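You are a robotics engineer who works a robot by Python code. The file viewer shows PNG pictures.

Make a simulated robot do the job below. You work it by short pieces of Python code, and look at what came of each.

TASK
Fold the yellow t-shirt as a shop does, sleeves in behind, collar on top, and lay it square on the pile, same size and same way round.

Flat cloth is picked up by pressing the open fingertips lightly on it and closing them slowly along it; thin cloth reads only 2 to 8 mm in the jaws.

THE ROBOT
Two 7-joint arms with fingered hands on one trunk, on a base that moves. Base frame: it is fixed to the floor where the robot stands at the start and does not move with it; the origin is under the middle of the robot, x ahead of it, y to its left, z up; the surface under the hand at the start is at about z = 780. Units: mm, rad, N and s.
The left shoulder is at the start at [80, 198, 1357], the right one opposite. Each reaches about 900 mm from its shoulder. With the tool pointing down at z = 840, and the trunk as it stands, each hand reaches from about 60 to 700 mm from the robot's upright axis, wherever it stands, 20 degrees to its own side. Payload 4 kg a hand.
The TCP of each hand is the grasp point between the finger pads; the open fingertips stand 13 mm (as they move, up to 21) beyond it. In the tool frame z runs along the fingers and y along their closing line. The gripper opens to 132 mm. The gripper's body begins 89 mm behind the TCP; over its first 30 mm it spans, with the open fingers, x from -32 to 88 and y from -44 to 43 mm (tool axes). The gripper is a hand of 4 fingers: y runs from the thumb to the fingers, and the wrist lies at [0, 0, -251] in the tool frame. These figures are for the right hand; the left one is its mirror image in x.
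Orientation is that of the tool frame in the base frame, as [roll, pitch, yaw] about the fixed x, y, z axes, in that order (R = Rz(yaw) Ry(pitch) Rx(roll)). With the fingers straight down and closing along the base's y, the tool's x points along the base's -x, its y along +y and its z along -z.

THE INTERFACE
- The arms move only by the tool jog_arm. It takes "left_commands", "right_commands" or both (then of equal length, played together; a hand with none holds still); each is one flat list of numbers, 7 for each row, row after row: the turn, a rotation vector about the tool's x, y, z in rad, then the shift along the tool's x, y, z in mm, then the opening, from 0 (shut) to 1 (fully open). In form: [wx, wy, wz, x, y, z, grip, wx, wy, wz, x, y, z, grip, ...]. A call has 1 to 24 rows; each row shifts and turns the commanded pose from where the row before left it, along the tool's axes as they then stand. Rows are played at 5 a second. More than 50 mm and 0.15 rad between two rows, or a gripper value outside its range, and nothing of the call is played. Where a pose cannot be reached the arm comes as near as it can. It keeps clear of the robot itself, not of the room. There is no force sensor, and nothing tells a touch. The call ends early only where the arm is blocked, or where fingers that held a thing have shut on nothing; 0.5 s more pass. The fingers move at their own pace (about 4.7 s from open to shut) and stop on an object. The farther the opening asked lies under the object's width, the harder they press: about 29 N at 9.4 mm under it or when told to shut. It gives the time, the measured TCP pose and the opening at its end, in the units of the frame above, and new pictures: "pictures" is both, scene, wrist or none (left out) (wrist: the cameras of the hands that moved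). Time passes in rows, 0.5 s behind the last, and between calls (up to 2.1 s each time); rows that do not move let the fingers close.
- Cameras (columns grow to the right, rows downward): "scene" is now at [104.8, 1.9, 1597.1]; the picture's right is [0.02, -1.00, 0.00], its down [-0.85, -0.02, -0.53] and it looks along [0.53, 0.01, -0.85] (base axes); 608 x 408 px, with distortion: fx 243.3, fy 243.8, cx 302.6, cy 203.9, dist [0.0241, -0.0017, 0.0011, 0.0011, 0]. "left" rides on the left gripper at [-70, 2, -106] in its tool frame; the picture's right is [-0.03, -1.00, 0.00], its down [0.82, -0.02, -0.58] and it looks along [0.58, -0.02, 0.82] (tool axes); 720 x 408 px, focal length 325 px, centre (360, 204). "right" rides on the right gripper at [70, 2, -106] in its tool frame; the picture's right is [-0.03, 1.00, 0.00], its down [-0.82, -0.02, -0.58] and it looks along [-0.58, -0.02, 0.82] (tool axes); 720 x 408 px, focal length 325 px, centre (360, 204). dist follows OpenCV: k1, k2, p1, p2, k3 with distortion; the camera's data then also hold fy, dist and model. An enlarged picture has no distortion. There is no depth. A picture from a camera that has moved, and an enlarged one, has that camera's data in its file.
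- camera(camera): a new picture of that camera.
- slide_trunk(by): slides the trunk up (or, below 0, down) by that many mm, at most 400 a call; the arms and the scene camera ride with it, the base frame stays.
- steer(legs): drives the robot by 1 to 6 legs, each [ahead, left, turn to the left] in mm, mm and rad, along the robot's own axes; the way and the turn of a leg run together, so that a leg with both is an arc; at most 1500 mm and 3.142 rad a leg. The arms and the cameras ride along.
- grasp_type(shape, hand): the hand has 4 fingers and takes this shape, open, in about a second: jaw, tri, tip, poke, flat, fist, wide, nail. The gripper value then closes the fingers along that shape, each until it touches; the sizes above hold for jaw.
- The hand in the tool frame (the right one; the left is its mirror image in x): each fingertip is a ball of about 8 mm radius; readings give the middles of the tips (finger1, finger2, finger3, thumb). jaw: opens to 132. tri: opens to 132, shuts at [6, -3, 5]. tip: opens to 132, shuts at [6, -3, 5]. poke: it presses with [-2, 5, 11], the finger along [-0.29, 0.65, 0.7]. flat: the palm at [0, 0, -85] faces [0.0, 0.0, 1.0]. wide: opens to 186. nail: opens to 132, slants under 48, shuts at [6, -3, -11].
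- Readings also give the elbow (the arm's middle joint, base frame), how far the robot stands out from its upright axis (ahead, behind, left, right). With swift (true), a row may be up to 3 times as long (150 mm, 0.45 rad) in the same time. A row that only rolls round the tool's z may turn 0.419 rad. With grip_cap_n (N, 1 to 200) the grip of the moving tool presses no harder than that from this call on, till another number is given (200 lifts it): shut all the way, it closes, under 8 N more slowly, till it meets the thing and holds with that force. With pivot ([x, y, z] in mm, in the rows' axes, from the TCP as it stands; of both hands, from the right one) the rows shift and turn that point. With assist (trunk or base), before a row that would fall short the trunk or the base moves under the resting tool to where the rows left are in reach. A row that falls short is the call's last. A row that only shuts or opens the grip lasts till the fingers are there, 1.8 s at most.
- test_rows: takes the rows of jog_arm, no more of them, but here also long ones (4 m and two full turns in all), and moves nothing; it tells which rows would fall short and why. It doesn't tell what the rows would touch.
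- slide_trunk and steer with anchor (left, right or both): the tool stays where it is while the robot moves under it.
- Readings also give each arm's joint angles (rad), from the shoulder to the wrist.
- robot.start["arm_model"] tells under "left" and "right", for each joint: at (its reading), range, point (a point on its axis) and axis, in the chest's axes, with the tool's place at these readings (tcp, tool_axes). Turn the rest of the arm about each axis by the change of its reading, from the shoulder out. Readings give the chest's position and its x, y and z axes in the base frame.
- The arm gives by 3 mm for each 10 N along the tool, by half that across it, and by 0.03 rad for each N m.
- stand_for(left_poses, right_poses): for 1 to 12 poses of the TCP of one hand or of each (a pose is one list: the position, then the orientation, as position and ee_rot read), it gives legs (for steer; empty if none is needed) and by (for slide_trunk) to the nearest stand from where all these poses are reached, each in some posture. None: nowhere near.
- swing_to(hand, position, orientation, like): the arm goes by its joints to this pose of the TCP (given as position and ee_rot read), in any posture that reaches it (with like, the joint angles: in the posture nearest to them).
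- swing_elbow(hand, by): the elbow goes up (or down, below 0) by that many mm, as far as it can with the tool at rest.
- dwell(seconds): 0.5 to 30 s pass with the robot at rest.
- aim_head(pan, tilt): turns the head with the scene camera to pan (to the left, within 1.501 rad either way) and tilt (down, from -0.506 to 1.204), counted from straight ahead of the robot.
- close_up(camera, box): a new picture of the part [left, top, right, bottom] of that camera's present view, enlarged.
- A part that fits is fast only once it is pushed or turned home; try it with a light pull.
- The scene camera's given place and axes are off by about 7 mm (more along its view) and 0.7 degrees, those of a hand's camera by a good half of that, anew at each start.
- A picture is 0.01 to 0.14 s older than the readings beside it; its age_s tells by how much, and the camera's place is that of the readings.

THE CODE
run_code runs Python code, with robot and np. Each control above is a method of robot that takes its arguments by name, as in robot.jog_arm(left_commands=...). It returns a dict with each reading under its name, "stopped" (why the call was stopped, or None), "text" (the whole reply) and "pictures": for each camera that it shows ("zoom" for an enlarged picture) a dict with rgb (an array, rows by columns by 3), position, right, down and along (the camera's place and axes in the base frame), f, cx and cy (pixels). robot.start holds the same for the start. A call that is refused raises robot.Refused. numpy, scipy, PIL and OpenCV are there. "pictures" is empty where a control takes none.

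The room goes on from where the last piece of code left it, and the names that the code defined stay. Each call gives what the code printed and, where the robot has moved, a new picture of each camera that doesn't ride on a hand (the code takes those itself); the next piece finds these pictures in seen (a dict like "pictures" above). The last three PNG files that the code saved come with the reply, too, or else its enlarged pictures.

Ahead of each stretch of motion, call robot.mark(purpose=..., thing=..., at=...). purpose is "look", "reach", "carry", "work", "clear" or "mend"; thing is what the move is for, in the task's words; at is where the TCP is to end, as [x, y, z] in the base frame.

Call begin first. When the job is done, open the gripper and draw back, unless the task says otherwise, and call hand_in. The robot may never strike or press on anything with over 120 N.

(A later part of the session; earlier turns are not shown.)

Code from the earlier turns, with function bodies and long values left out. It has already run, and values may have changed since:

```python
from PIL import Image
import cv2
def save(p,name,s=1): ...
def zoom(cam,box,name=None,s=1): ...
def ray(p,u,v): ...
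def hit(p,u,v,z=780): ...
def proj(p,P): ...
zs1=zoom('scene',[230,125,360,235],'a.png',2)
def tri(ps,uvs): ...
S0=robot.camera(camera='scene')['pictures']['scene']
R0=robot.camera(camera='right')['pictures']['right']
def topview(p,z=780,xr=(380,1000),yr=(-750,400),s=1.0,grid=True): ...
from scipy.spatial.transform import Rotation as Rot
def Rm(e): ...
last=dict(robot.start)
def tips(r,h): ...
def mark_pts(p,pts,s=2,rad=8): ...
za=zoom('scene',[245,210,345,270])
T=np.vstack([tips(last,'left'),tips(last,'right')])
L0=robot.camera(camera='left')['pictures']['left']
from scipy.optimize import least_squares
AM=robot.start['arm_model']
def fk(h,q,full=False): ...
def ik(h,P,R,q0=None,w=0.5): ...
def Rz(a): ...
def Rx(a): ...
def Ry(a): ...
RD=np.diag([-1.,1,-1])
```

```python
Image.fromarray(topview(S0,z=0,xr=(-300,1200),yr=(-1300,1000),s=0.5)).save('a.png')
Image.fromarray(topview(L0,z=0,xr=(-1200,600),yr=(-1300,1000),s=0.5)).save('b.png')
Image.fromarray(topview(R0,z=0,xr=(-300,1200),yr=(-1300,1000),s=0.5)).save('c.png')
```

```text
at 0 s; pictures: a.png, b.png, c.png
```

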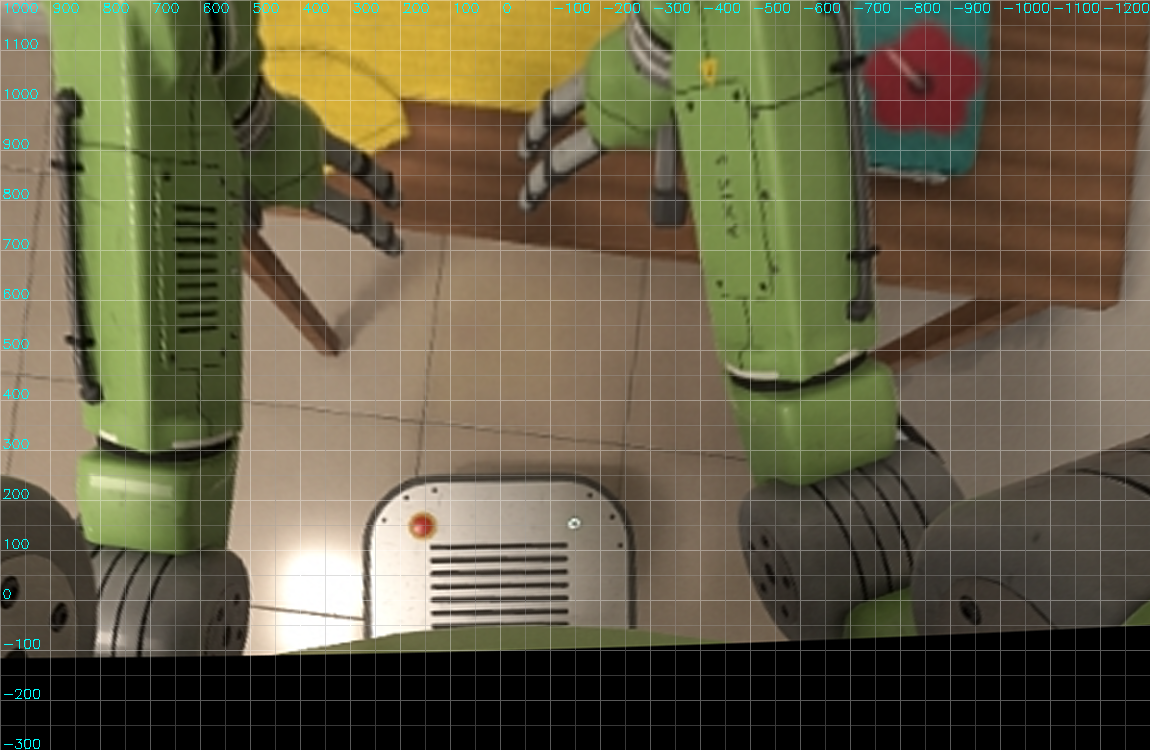

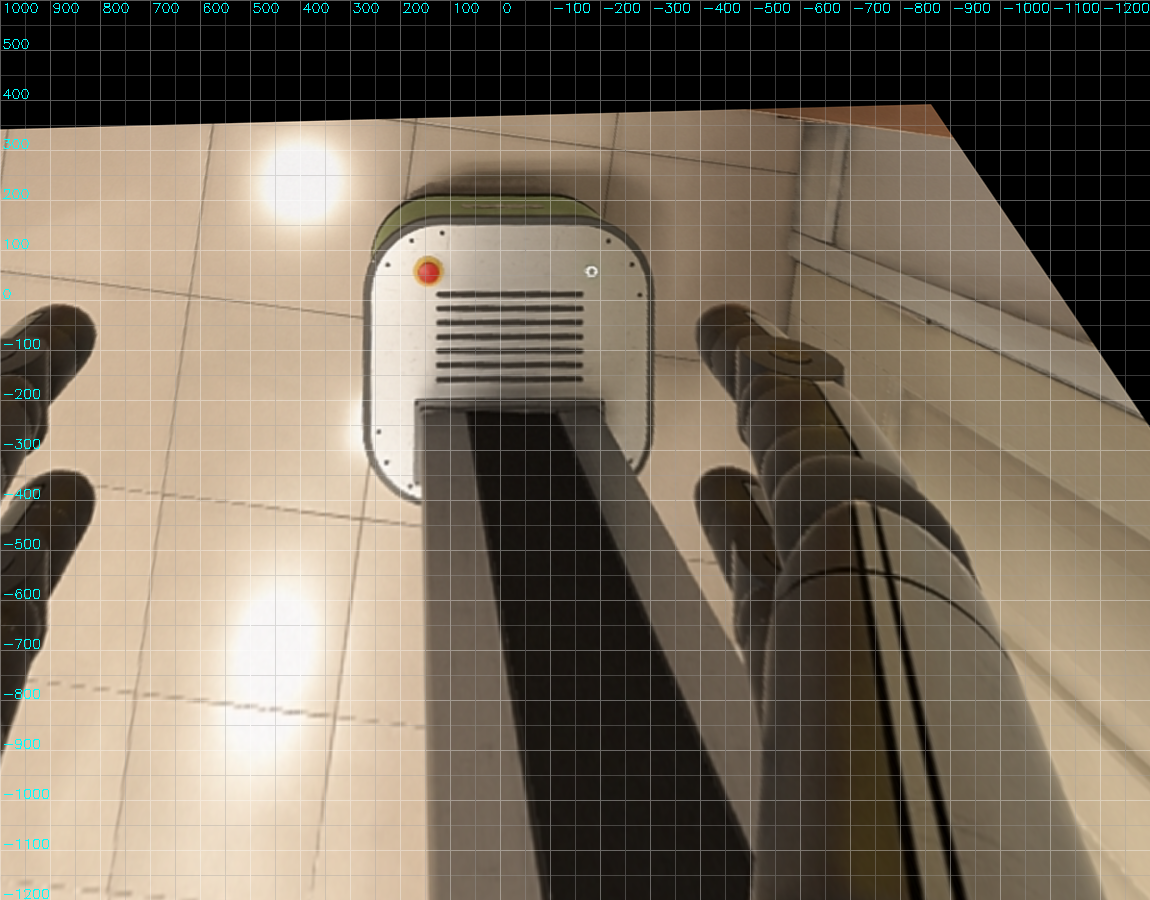

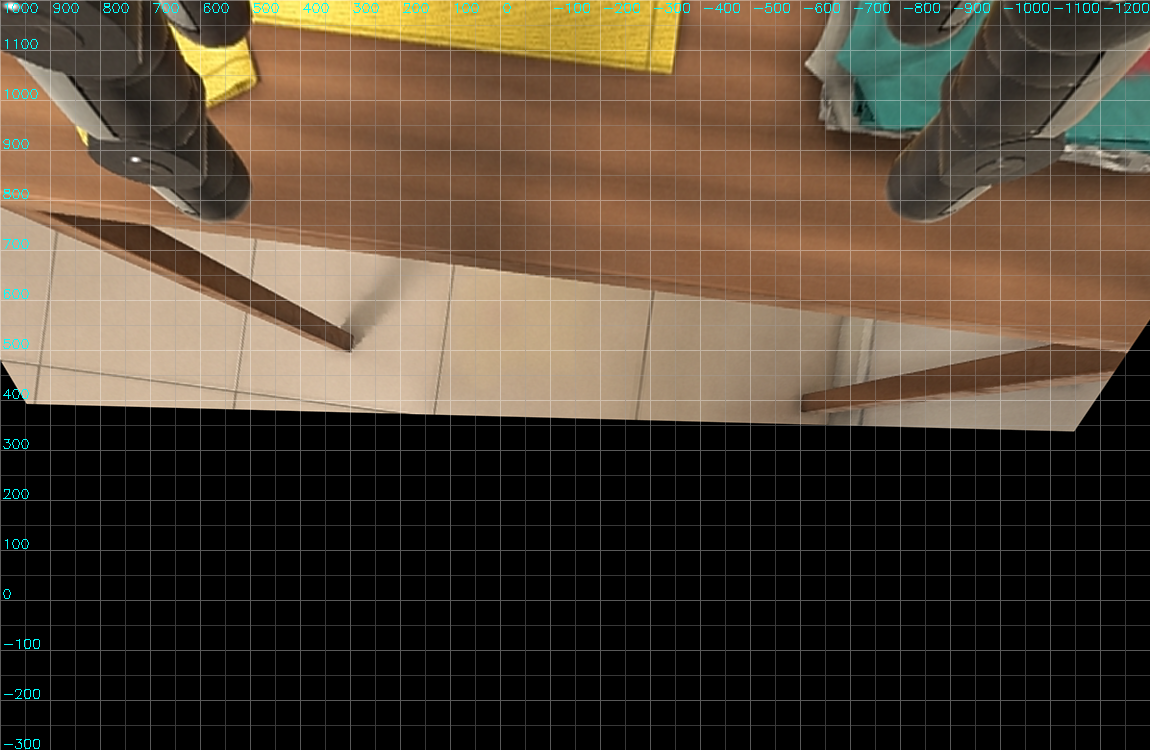

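```python
TH=-0.122
O=np.array([700.,-185.,0])
def setframe(th,o):
    global TH,O,U,V
    TH=th;O=np.array(o,float);U=np.array([-np.sin(th),np.cos(th),0]);V=np.array([np.cos(th),np.sin(th),0])
setframe(TH,O)
def W(u,v,z): return O+u*U+v*V+np.array([0,0,z])
def uv(P): d=np.asarray(P,float)-O; return np.array([d@U,d@V,np.asarray(P)[2]])
def brief(r):
    print('t',r['t'],'stopped',r['stopped'],'base',r['robot x, y, heading'],'chest',r['chest position'])
    for h in('left','right'):
        print(' ',h,'uvz',uv(r[h+'_position']),'rot',r[h+'_ee_rot'],'open',r[h+'_opening'],'q',r[h+'_joint angles'])
def leg_to(r,P,head):
    x,y,a=r['robot x, y, heading']; d=Rz(-a)@np.array([P[0]-x,P[1]-y,0]); dth=head-a
    # an arc: body-frame way whose chord is d
    if abs(dth)>1e-4:
        k=(dth/2)/np.sin(dth/2); d=k*Rz(-dth/2)@d
    return [float(d[0]),float(d[1]),float(dth)]
P=W(205,-600,0); lg=leg_to(last,P,TH); print(P,lg)
robot.mark(purpose='reach',thing='yellow t-shirt',at=W(385,-90,800).tolist())
last=robot.steer(legs=[lg]); brief(last)
S1=last['pictures']['scene']
```

```text
[129.41  91.49   0.  ] [126.10405791334641, 99.42927134143711, -0.125]
t 2.0 stopped None base [131.0, 91.9, -0.128] chest [134.5, 90.2, 1357.1]
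  left uvz [ 357.09 -239.64  977.6 ] rot [-3.14, -0.004, 3.016] open 131.9 q [-0.155, -0.958, 1.541, 1.401, 2.053, 2.63, -2.505]
  right uvz [ 104.05 -221.21 1008.9 ] rot [-3.14, -0.004, 3.014] open 131.9 q [-0.325, -0.803, 1.606, 1.257, 1.845, 2.861, 0.602]
at 2 s; pictures: scene
```

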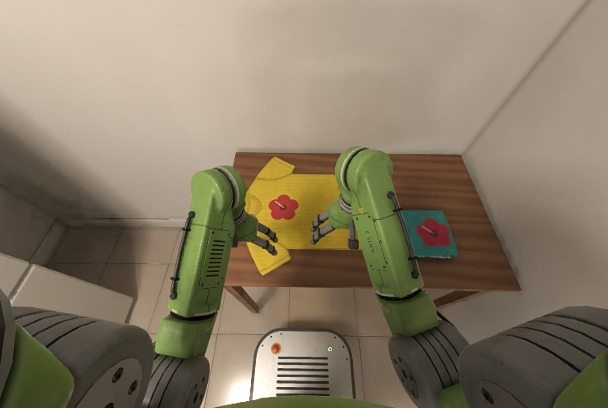

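```python
def tv(p,z=780,ur=(-400,520),vr=(-320,320),s=1.5,step=50,alpha=0.3):
    us=np.arange(ur[1],ur[0],-1/s); vs=np.arange(vr[1],vr[0],-1/s)
    UU,VV=np.meshgrid(us,vs)
    P=O+UU[...,None]*U+VV[...,None]*V+np.array([0,0,z])
    q=proj(p,P).astype(np.float32); w=(P-np.array(p['position']))@np.array(p['along']); q[w<=1]=-1
    im=np.ascontiguousarray(cv2.remap(p['rgb'],q[...,0],q[...,1],cv2.INTER_CUBIC))
    if step:
        ov=im.copy()
        for v in range(int(np.ceil(vr[0]/step)*step),vr[1]+1,step):
            r_=int(round((vr[1]-v)*s)); cv2.line(ov,(0,r_),(im.shape[1],r_),(255,255,255),1)
        for u in range(int(np.ceil(ur[0]/step)*step),ur[1]+1,step):
            c=int(round((ur[1]-u)*s)); cv2.line(ov,(c,0),(c,im.shape[0]),(255,255,255),1)
        im=cv2.addWeighted(ov,alpha,im,1-alpha,0)
        for v in range(int(np.ceil(vr[0]/step)*step),vr[1]+1,step):
            cv2.putText(im,str(v),(2,int((vr[1]-v)*s)-2),cv2.FONT_HERSHEY_SIMPLEX,0.45,(0,255,255),1)
        for u in range(int(np.ceil(ur[0]/step)*step),ur[1]+1,step):
            cv2.putText(im,str(u),(int((ur[1]-u)*s)+2,12),cv2.FONT_HERSHEY_SIMPLEX,0.45,(0,255,255),1)
    return im
def sv(im,n): Image.fromarray(im).save(n)
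z1all=zoom('scene',[225,135,475,303]); z1p=zoom('scene',[385,195,475,265]); z1s=zoom('scene',[225,150,375,285])
R1=robot.camera(camera='right')['pictures']['right']; L1=robot.camera(camera='left')['pictures']['left']
sv(tv(z1all),'a.png'); sv(tv(R1),'b.png'); save(L1,'c.png',1.5)
```

```text
at 2 s; pictures: a.png, b.png, c.png
```

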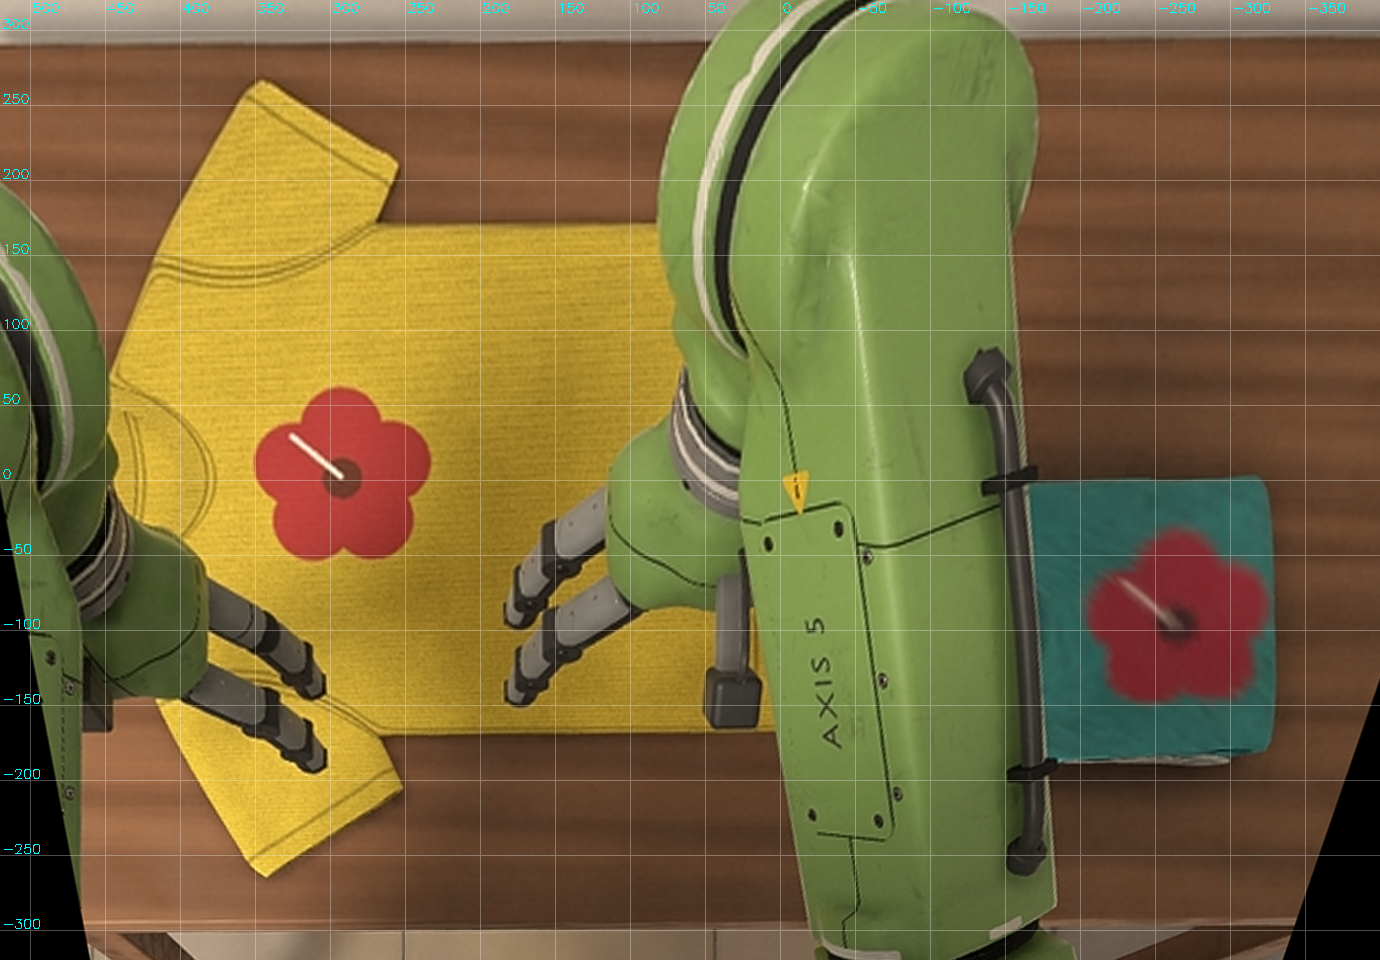

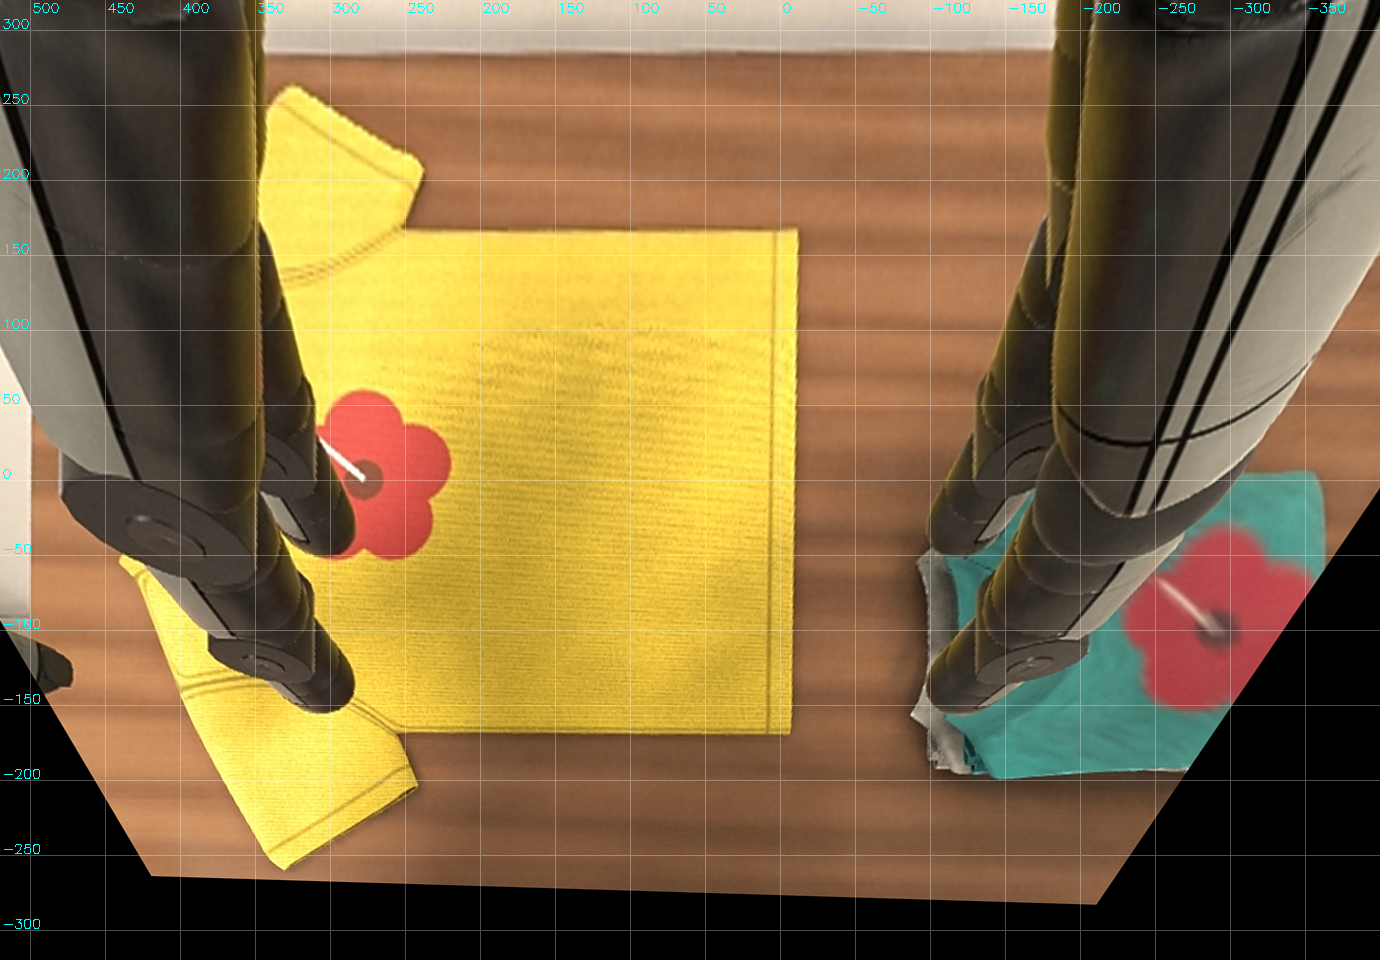

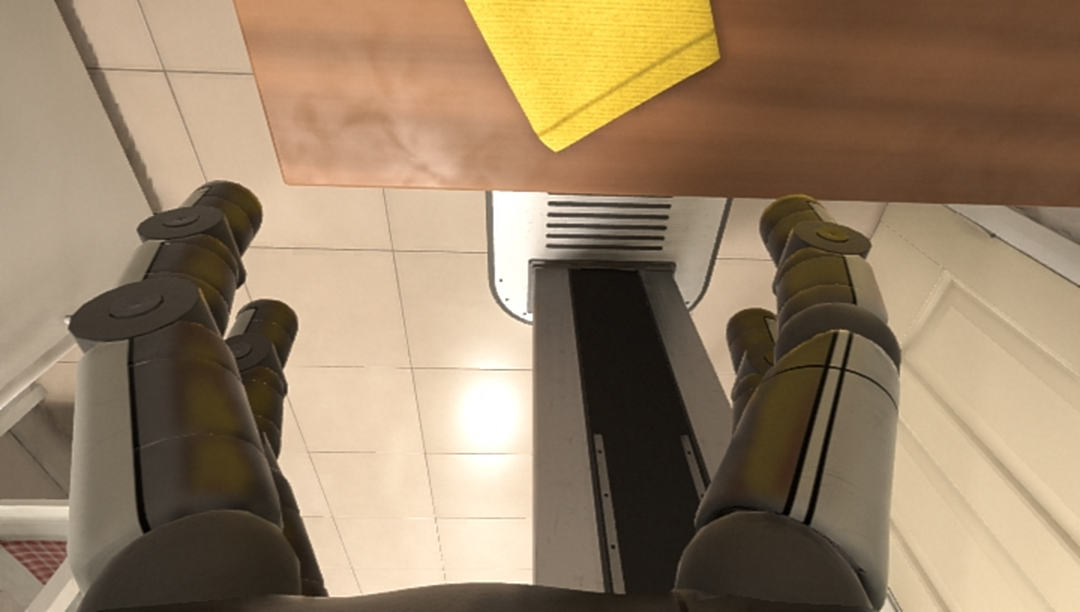

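```python
from scipy.interpolate import PchipInterpolator, CubicSpline
from scipy.spatial.transform import Slerp
CMD={}
def sync(r,hands=('left','right')):
    for h in hands:
        g=CMD[h][2] if h in CMD else r[h+'_opening']/132
        CMD[h]=[np.array(r[h+'_position'],float),Rm(r[h+'_ee_rot']),min(1,g)]
sync(last)
def rows_from(h,poses):
    p,R,g=CMD[h]; out=[]
    for (p2,R2,g2) in poses:
        out.append(np.r_[Rot.from_matrix(R.T@R2).as_rotvec(),R.T@(p2-p),g2]); p,R=p2,R2
    return np.array(out)
def ease(n,e=0.3):
    t=(np.arange(n)+0.5)/n; v=np.minimum(1,np.minimum(t/e,(1-t)/e)); v=np.sin(v*np.pi/2); return np.cumsum(v)/v.sum()
def path(h,wps,n,ts=None,e=0.3):
    # wps: list of (p,R,g) after the present commanded pose
    al=[tuple(CMD[h])]+list(wps)
    Ps=np.array([a[0] for a in al])
    if ts is None:
        d=np.r_[0,np.cumsum(np.linalg.norm(np.diff(Ps,axis=0),axis=1)+1e-3)]; ts=d/d[-1]
    ts=np.array(ts,float)
    s=np.clip(ease(n,e),0,1)
    f=PchipInterpolator(ts,Ps) if len(al)>2 else (lambda t: Ps[0]+np.outer(t,Ps[1]-Ps[0]))
    sl=Slerp(ts,Rot.from_matrix([a[1] for a in al]))
    gs=np.interp(s,ts,[a[2] for a in al])
    return list(zip(f(s),sl(s).as_matrix(),gs))
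def play(L=None,R=None,test=False,pictures='none',quiet=False,**kw):
    global last
    n=len(L if L is not None else R)
    for i in range(0,n,24):
        a={}
        if L is not None: a['left_commands']=rows_from('left',L[i:i+24]).ravel().tolist()
        if R is not None: a['right_commands']=rows_from('right',R[i:i+24]).ravel().tolist()
        if test:
            r=robot.test_rows(**a); print(r['text']); return r
        last=robot.jog_arm(**a,pictures=pictures,**kw)
        if L is not None: CMD['left']=list(L[i:i+24][-1])
        if R is not None: CMD['right']=list(R[i:i+24][-1])
        if last['stopped']:
            print('STOPPED',last['text']); break
    if not quiet:
        brief(last)
        for h in('left','right'): print('  err',h,np.array(last[h+'_position'])-CMD[h][0],Rot.from_matrix(CMD[h][1].T@Rm(last[h+'_ee_rot'])).as_rotvec().round(3)*1000)
    return last
def R1op(tilt=0): return Rz(TH)@Ry(-tilt)@Rz(np.pi/2)@RD
g0=48/132
Lp=path('left',[(W(390,-92,850),R1op(),g0)],17)
Rp=path('right',[(W(29,-92,850),R1op(),g0)],17)
print(np.abs(rows_from('left',Lp)).max(0),np.abs(rows_from('right',Rp)).max(0))
play(Lp,Rp,test=True)
```

```text
[ 0.    0.    0.12 11.26  9.26  9.57  0.99] [ 0.    0.    0.12  7.9  11.22 11.93  0.99]
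every row is in reach
left fingertips at the last pose, as now bent (base frame): [[583.0, 239.0, 846.0], [578.0, 204.0, 846.0], [725.0, 186.0, 847.0], [730.0, 221.0, 847.0]]
right fingertips at the last pose, as now bent (base frame): [[534.0, -154.0, 846.0], [539.0, -119.0, 846.0], [686.0, -137.0, 847.0], [681.0, -173.0, 847.0]]
at 2 s; pictures: scene
```

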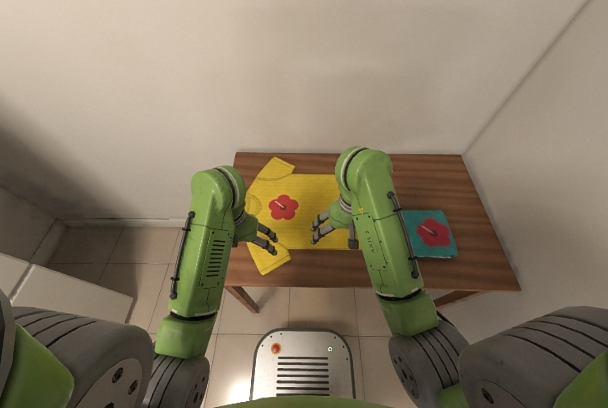

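```python
robot.mark(purpose='reach',thing='yellow t-shirt',at=W(390,-92,800).tolist())
r=play(Lp,Rp,pictures='wrist')
print(r['left_fingertips'],r['right_fingertips'])
L2=robot.camera(camera='left')['pictures']['left'];R2=robot.camera(camera='right')['pictures']['right']; st2=dict(r)
sv(mark_pts(L2,tips(r,'left')),'a.png'); sv(mark_pts(R2,tips(r,'right')),'b.png')
z2all=zoom('scene',[225,135,475,303]); sv(tv(z2all),'c.png')
```

```text
t 6.4 stopped None base [130.8, 91.8, -0.128] chest [133.9, 88.8, 1357.1]
  left uvz [389.12 -94.26 851.3 ] rot [-3.136, 0.004, -1.695] open 47.7 q [-0.024, -0.04, 0.613, 1.232, 2.325, 2.26, -0.789]
  right uvz [ 28.14 -94.23 851.5 ] rot [3.14, 0.002, -1.693] open 48.7 q [-0.058, -0.202, 1.049, 0.827, 2.45, 2.059, -0.641]
  err left [-2.35 -0.6   1.3 ] [ 6. -4.  2.]
  err right [-2.31 -0.58  1.5 ] [-2. -2.  0.]
[[-18.6, 32.1, 4.5], [17.9, 31.8, 4.7], [17.9, -32.0, 5.0], [-17.6, -31.5, 5.2]] [[18.7, 31.4, 5.0], [-17.2, 31.2, 5.1], [-17.8, -32.4, 4.6], [18.3, -31.4, 5.2]]
at 6 s; pictures: scene, a.png, b.png, c.png
```

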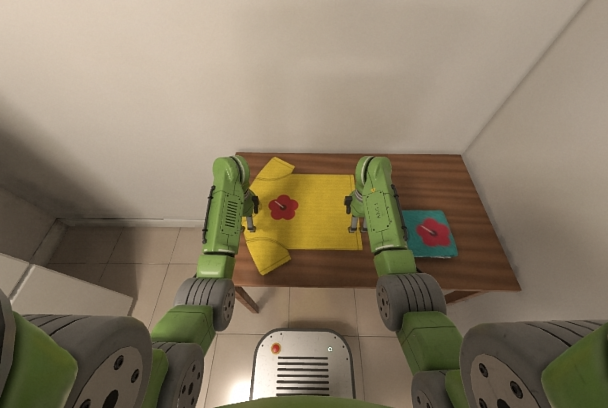

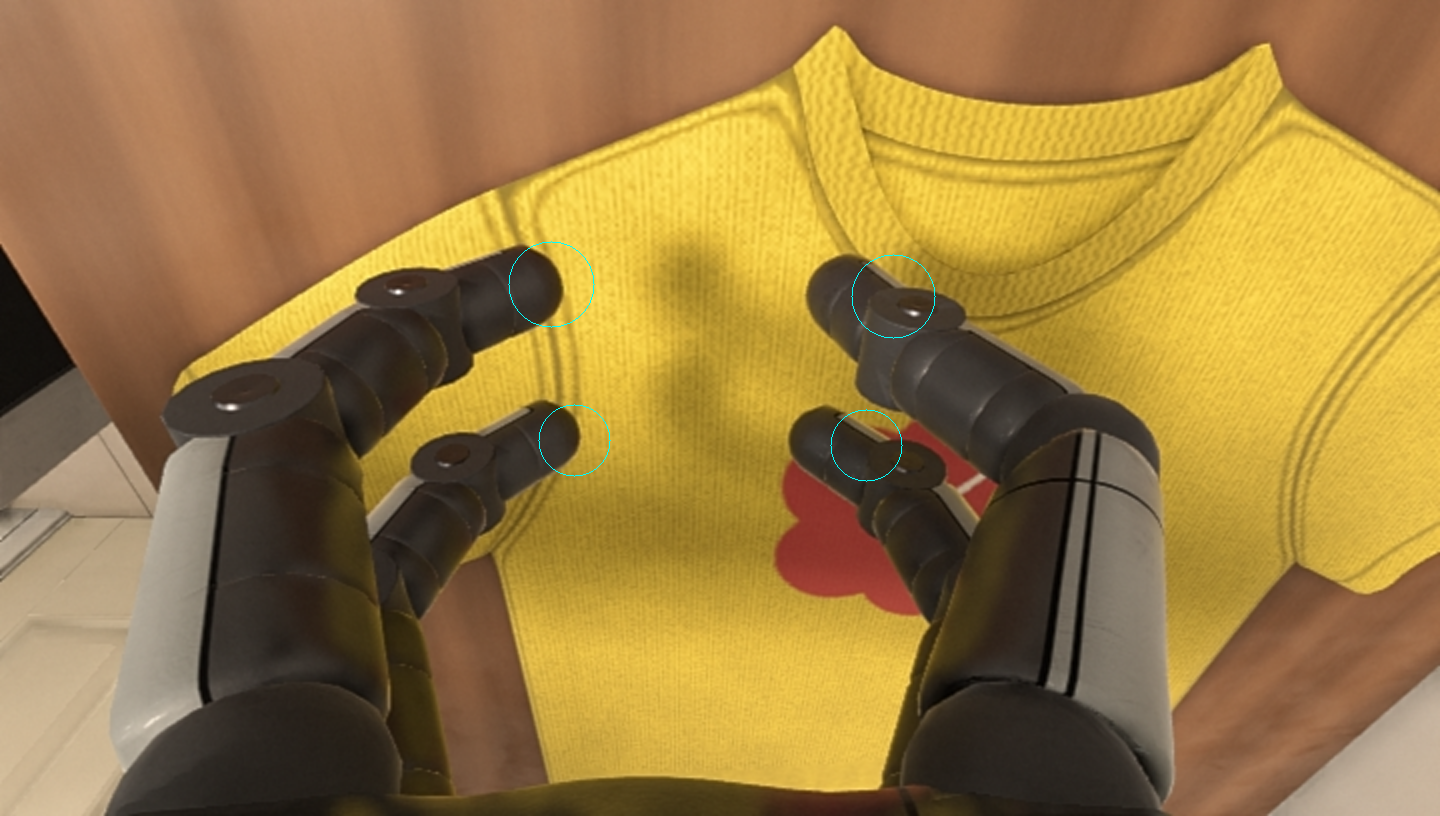

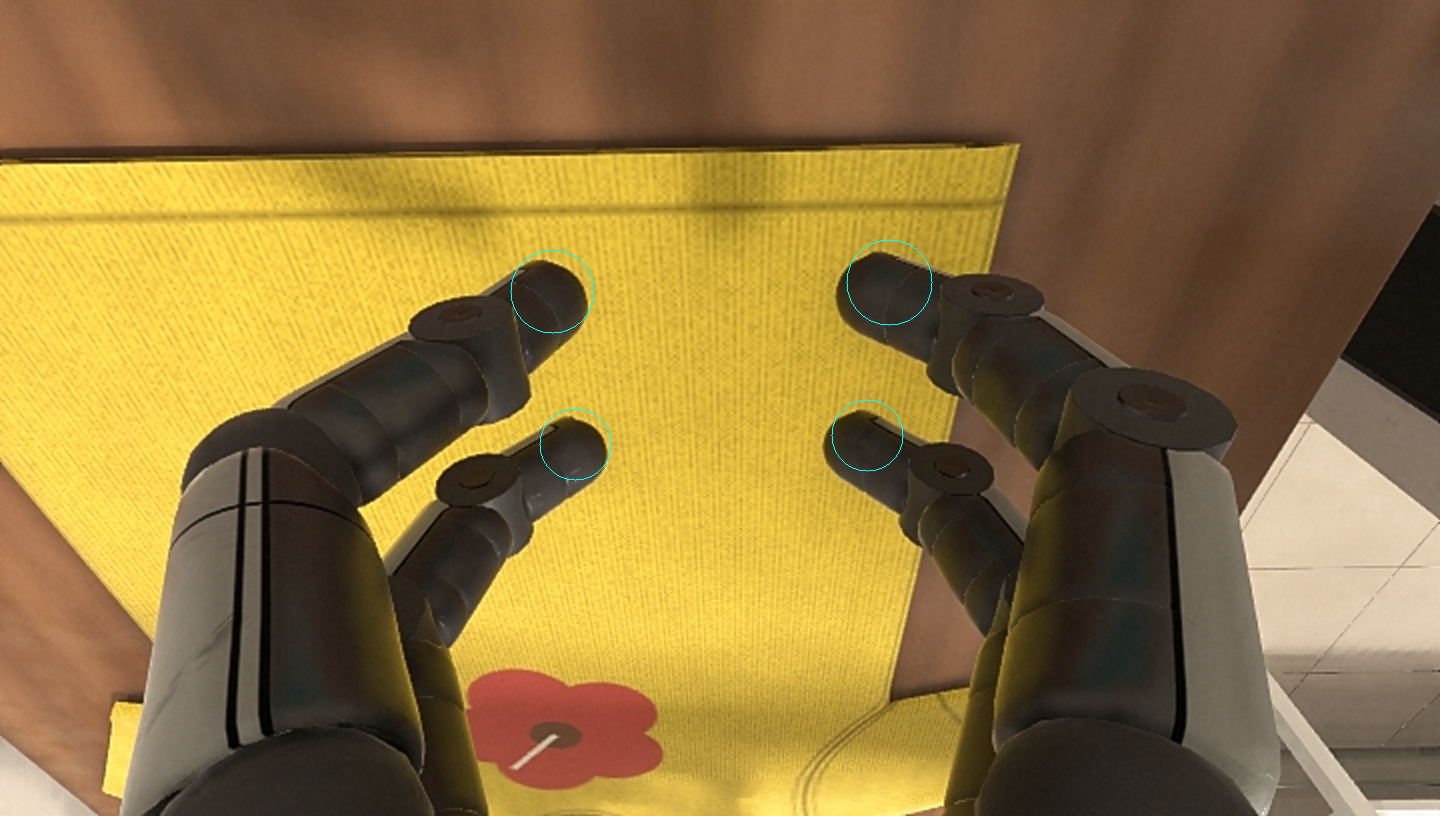

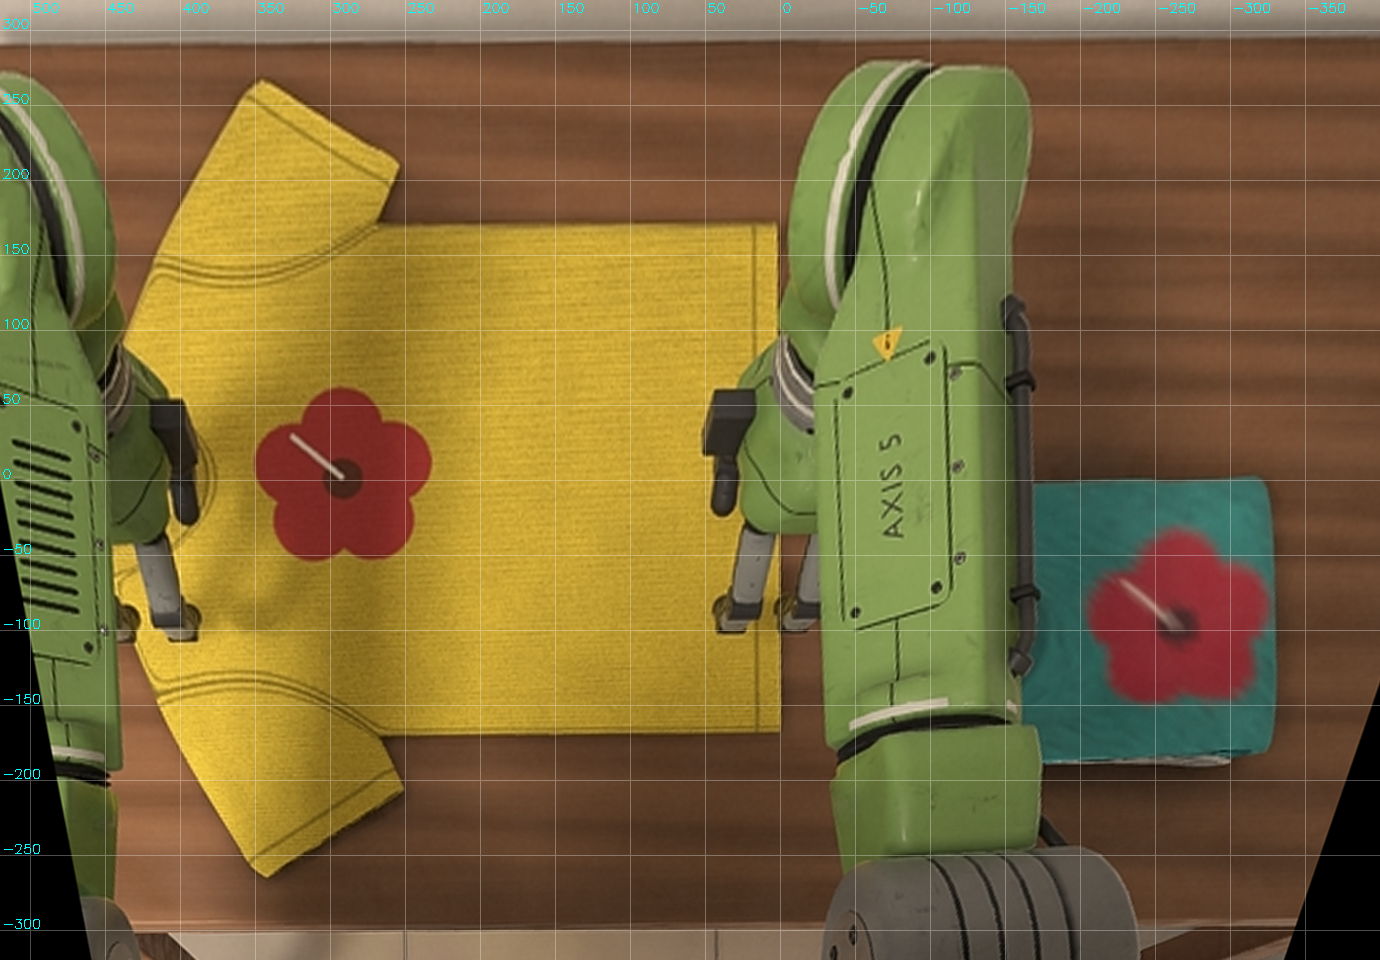

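```python
def tvpix(p,x,y,s=1.5,ur1=520,vr1=320,z=780): return proj(p,W(ur1-x/s,vr1-y/s,z))
obs=[]
def add(cam,p,d,sc=None):
    for k,(x,y) in d.items():
        px=tvpix(p,x,y) if sc is None else (np.array([x,y])+0.5)/sc-0.5
        obs.append((cam,p,k,px))
add('left',L2,dict(H=(835,27),I=(1268,44),C=(493,555),D=(1298,565),K=(1365,593)),2)
add('right',R2,dict(A=(1019,144),C=(890,702),G=(555,734),K=(115,702)),2)
add('right',R1,dict(A=(790,734),B=(797,230),C=(400,731),D=(403,229),E=(417,787),F=(284,869),G=(364,480),H=(121,560),J=(291,86),K=(424,171)))
add('scene',z2all,dict(A=(780,732),B=(779,223),C=(382,736),D=(378,222),E=(403,788),F=(266,877),G=(342,478),J=(262,80),K=(399,165)))
add('left',L1,dict(F=(556,152),E=(720,58)),1.5)
add('scene',zs1,dict(G=(506,401),J=(503,70),K=(631,147),E=(508,735),D=(598,190),C=(491,670),I=(243,298)),2)
for k,(x,y) in dict(A=(572,468),B=(616,133),G=(310,265),K=(373,62),D=(356,102),E=(321,474)).items():
    obs.append(('right',R0,k,proj(R0,[1000-y,400-x,780])))
fix=[]
def addtips(cam,p,T,pix,sc,w=1):
    for q in pix:
        q=(np.array(q)+0.5)/sc-0.5; i=np.argmin(np.linalg.norm(proj(p,T)-q,axis=1)); fix.append((cam,p,T[i],q,w))
def nomtips(r,h,half):
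    return np.array(r[h+'_position'])+np.array([[sx*18,sy*half,5] for sx in(1,-1) for sy in (1,-1)])@Rm(r[h+'_ee_rot']).T
addtips('left',L2,nomtips(st2,'left',32),[(523,286),(847,296),(545,436),(824,441)],2)
addtips('right',R2,nomtips(st2,'right',32),[(547,300),(877,295),(572,451),(859,446)],2)
addtips('scene',za,T,[(365,408),(353,568),(833,275),(835,435)],2,0.25)
def corr(p,d):
    B=np.array([p['right'],p['down'],p['along']],float).T
    Uu,_,Vt=np.linalg.svd(B); B=Uu@Vt
    return B
def applyc(p,d,Bcam=None):
    B=corr(p,d); q=dict(p); Bn=B@Rot.from_rotvec(d[3:]).as_matrix()
    q['position']=np.array(p['position'])+B@d[:3]; q['right'],q['down'],q['along']=Bn.T
    return q
names=sorted({o[2] for o in obs}); cams=['scene','left','right']
x0=np.r_[np.zeros(18),782,np.concatenate([hit(*[(o[1],*o[3]) for o in obs if o[2]==k][0])[:2] for k in names])]
def res(x):
    D={c:x[6*i:6*i+6] for i,c in enumerate(cams)}; out=[]
    for cam,p,k,px in obs:
        i=names.index(k); P=np.r_[x[19+2*i:21+2*i],x[18]+(3 if k=='K' else 0)]
        q=applyc(p,D[cam]); dist=np.linalg.norm(P-q['position'])
        out+=list((proj(q,P)-px)*dist/p['f']/(0.8+dist/600))
    for cam,p,P,px,w in fix:
        q=applyc(p,D[cam]); dist=np.linalg.norm(P-q['position']); out+=list((proj(q,P)-px)*dist/p['f']/0.5*w)
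    for c in cams:
        k=1 if c=='scene' else 0.6
        out+=list(D[c][:3]/(5*k))+list(D[c][3:]/(0.009*k))
    return np.array(out)
s=least_squares(res,x0,x_scale=np.r_[[1,1,1,.002,.002,.002]*3,np.ones(len(x0)-18)],loss='soft_l1')
CAL={c:s.x[6*i:6*i+6] for i,c in enumerate(cams)}
cov=np.linalg.inv(s.jac.T@s.jac)
for c in cams: print(c,CAL[c][:3],np.degrees(CAL[c][3:]))
print('z',s.x[18],np.sqrt(cov[18,18]),'rms',np.sqrt(np.mean(s.fun**2)))
for i,k in enumerate(names): print(k,uv(np.r_[s.x[19+2*i:21+2*i],s.x[18]]))
def C(p,cam): return applyc(p,CAL[cam])
```

```text
scene [-0.17 -2.57  8.04] [-0.51  0.45  0.47]
left [ 6.8   0.75 -6.63] [-0.04  0.41  0.15]
right [-0.09 -0.39 -3.94] [ 0.47  0.71 -0.07]
z 781.517064645528 0.9507498069090218 rms 0.6078141490210612
A [  -2.43 -174.76  781.52]
B [ -3.37 158.03 781.52]
C [ 259.15 -174.83  781.52]
D [257.98 159.86 781.52]
E [ 246.22 -210.55  781.52]
F [ 336.82 -266.21  781.52]
G [283.49  -6.31 781.52]
H [447.65 -59.53 781.52]
I [447.09  48.21 781.52]
J [333.22 254.14 781.52]
K [243.4  195.06 781.52]
at 6 s; pictures: none, as the robot has not moved
```

```python
setframe(TH,W(-3,-7.5,0))
sync(last)
robot.mark(purpose='reach',thing='yellow t-shirt',at=W(388,-92,793).tolist())
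Lp=path('left',[(W(388,-92,815),R1op(),g0),(W(388,-92,793.5),R1op(),g0)],7)
Rp=path('right',[(W(29,-92,815),R1op(),g0),(W(29,-92,793.5),R1op(),g0)],7)
r=play(Lp,Rp)
print(r['left_fingertips'],r['right_fingertips'])
def wr(s=2):
    l=robot.camera(camera='left')['pictures']['left'];r_=robot.camera(camera='right')['pictures']['right']
    save(l,'a.png',s);save(r_,'b.png',s); return l,r_
L3,R3=wr()
```

```text
t 8.3 stopped None base [130.8, 91.8, -0.128] chest [132.5, 89.0, 1357.3]
  left uvz [387.43 -91.32 795.7 ] rot [3.142, -0.005, -1.693] open 47.9 q [-0.03, 0.009, 0.466, 1.185, 2.466, 2.037, -0.648]
  right uvz [ 28.99 -91.1  795.7 ] rot [-3.135, 0.002, -1.691] open 48.7 q [-0.052, -0.152, 0.887, 0.812, 2.548, 1.868, -0.546]
  err left [ 0.61 -0.65  2.2 ] [0. 5. 0.]
  err right [ 0.9  -0.12  2.2 ] [ 7. -2. -2.]
[[-18.6, 32.1, 4.5], [17.9, 31.8, 4.7], [17.9, -32.0, 5.0], [-17.6, -31.5, 5.2]] [[18.7, 31.4, 5.0], [-17.2, 31.2, 5.1], [-17.8, -32.4, 4.6], [18.0, -32.3, 4.7]]
at 8 s; pictures: scene, a.png, b.png
```

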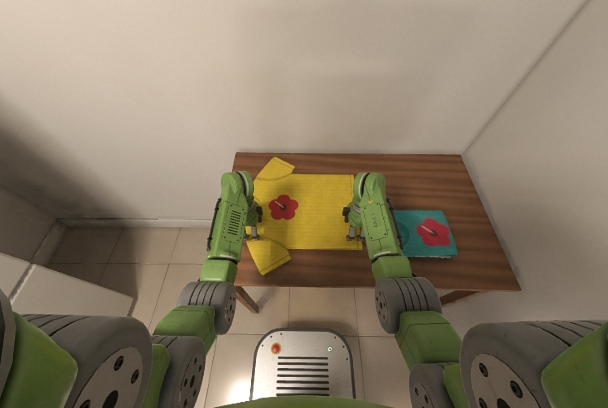

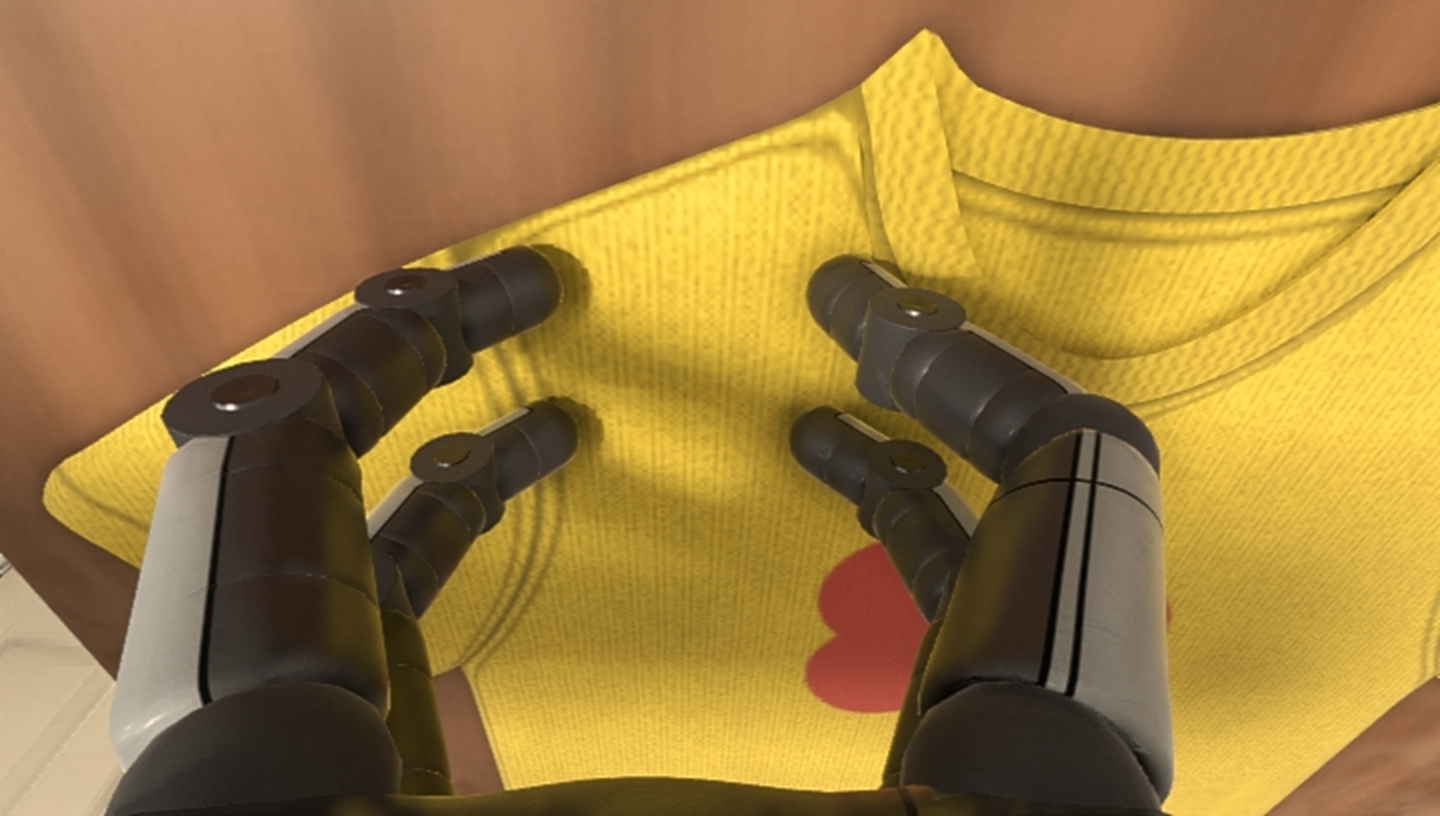

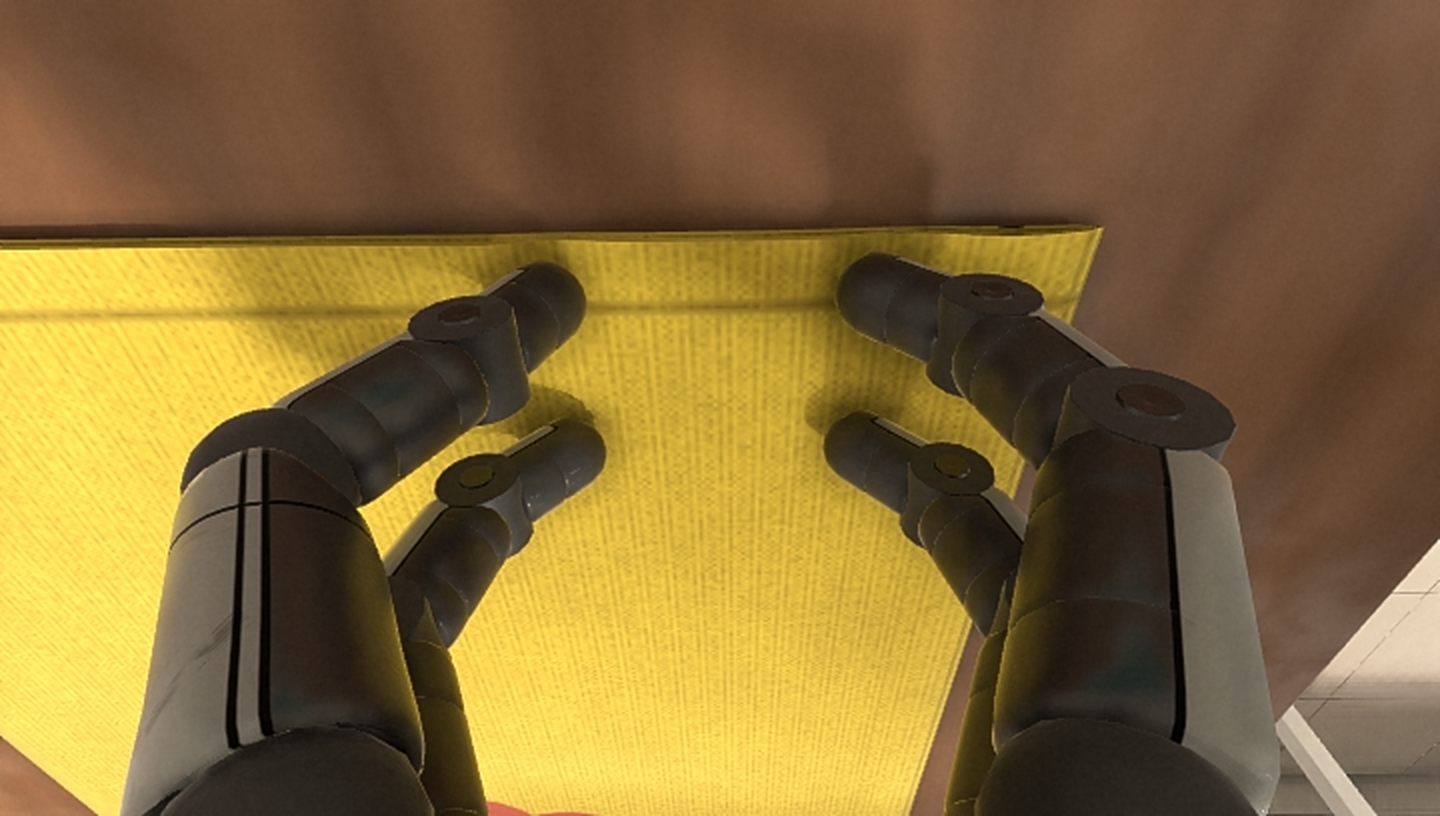

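```python
def gripseq(h,g1,n,dz=0):
    p,R,g=CMD[h]; return [(p+np.array([0,0,dz*(i+1)/n]),R,g+(g1-g)*(i+1)/n) for i in range(n)]
robot.mark(purpose='reach',thing='yellow t-shirt',at=W(388,-92,794).tolist())
r=play(gripseq('left',20/132,7),gripseq('right',20/132,7))
print(r['left_fingertips'],r['right_fingertips'])
L4,R4=wr()
```

```text
t 13.4 stopped None base [130.9, 91.8, -0.128] chest [133.3, 88.8, 1357.1]
  left uvz [387.39 -91.62 794.6 ] rot [3.142, -0.005, -1.695] open 14.5 q [-0.03, 0.007, 0.464, 1.187, 2.466, 2.035, -0.648]
  right uvz [ 29.04 -91.51 794.5 ] rot [-3.135, 0.002, -1.691] open 15.3 q [-0.054, -0.155, 0.887, 0.815, 2.55, 1.866, -0.545]
  err left [ 0.31 -0.65  1.1 ] [0. 5. 2.]
  err right [ 0.5  -0.02  1.  ] [ 7. -2. -2.]
[[-17.3, 8.9, 2.6], [17.8, 8.8, 2.9], [18.5, -9.1, 3.1], [-17.3, -11.1, 2.7]] [[17.8, 10.0, 2.3], [-18.7, 10.7, 2.6], [-18.2, -9.9, 3.3], [17.2, -12.3, 2.5]]
at 14 s; pictures: scene, a.png, b.png
```

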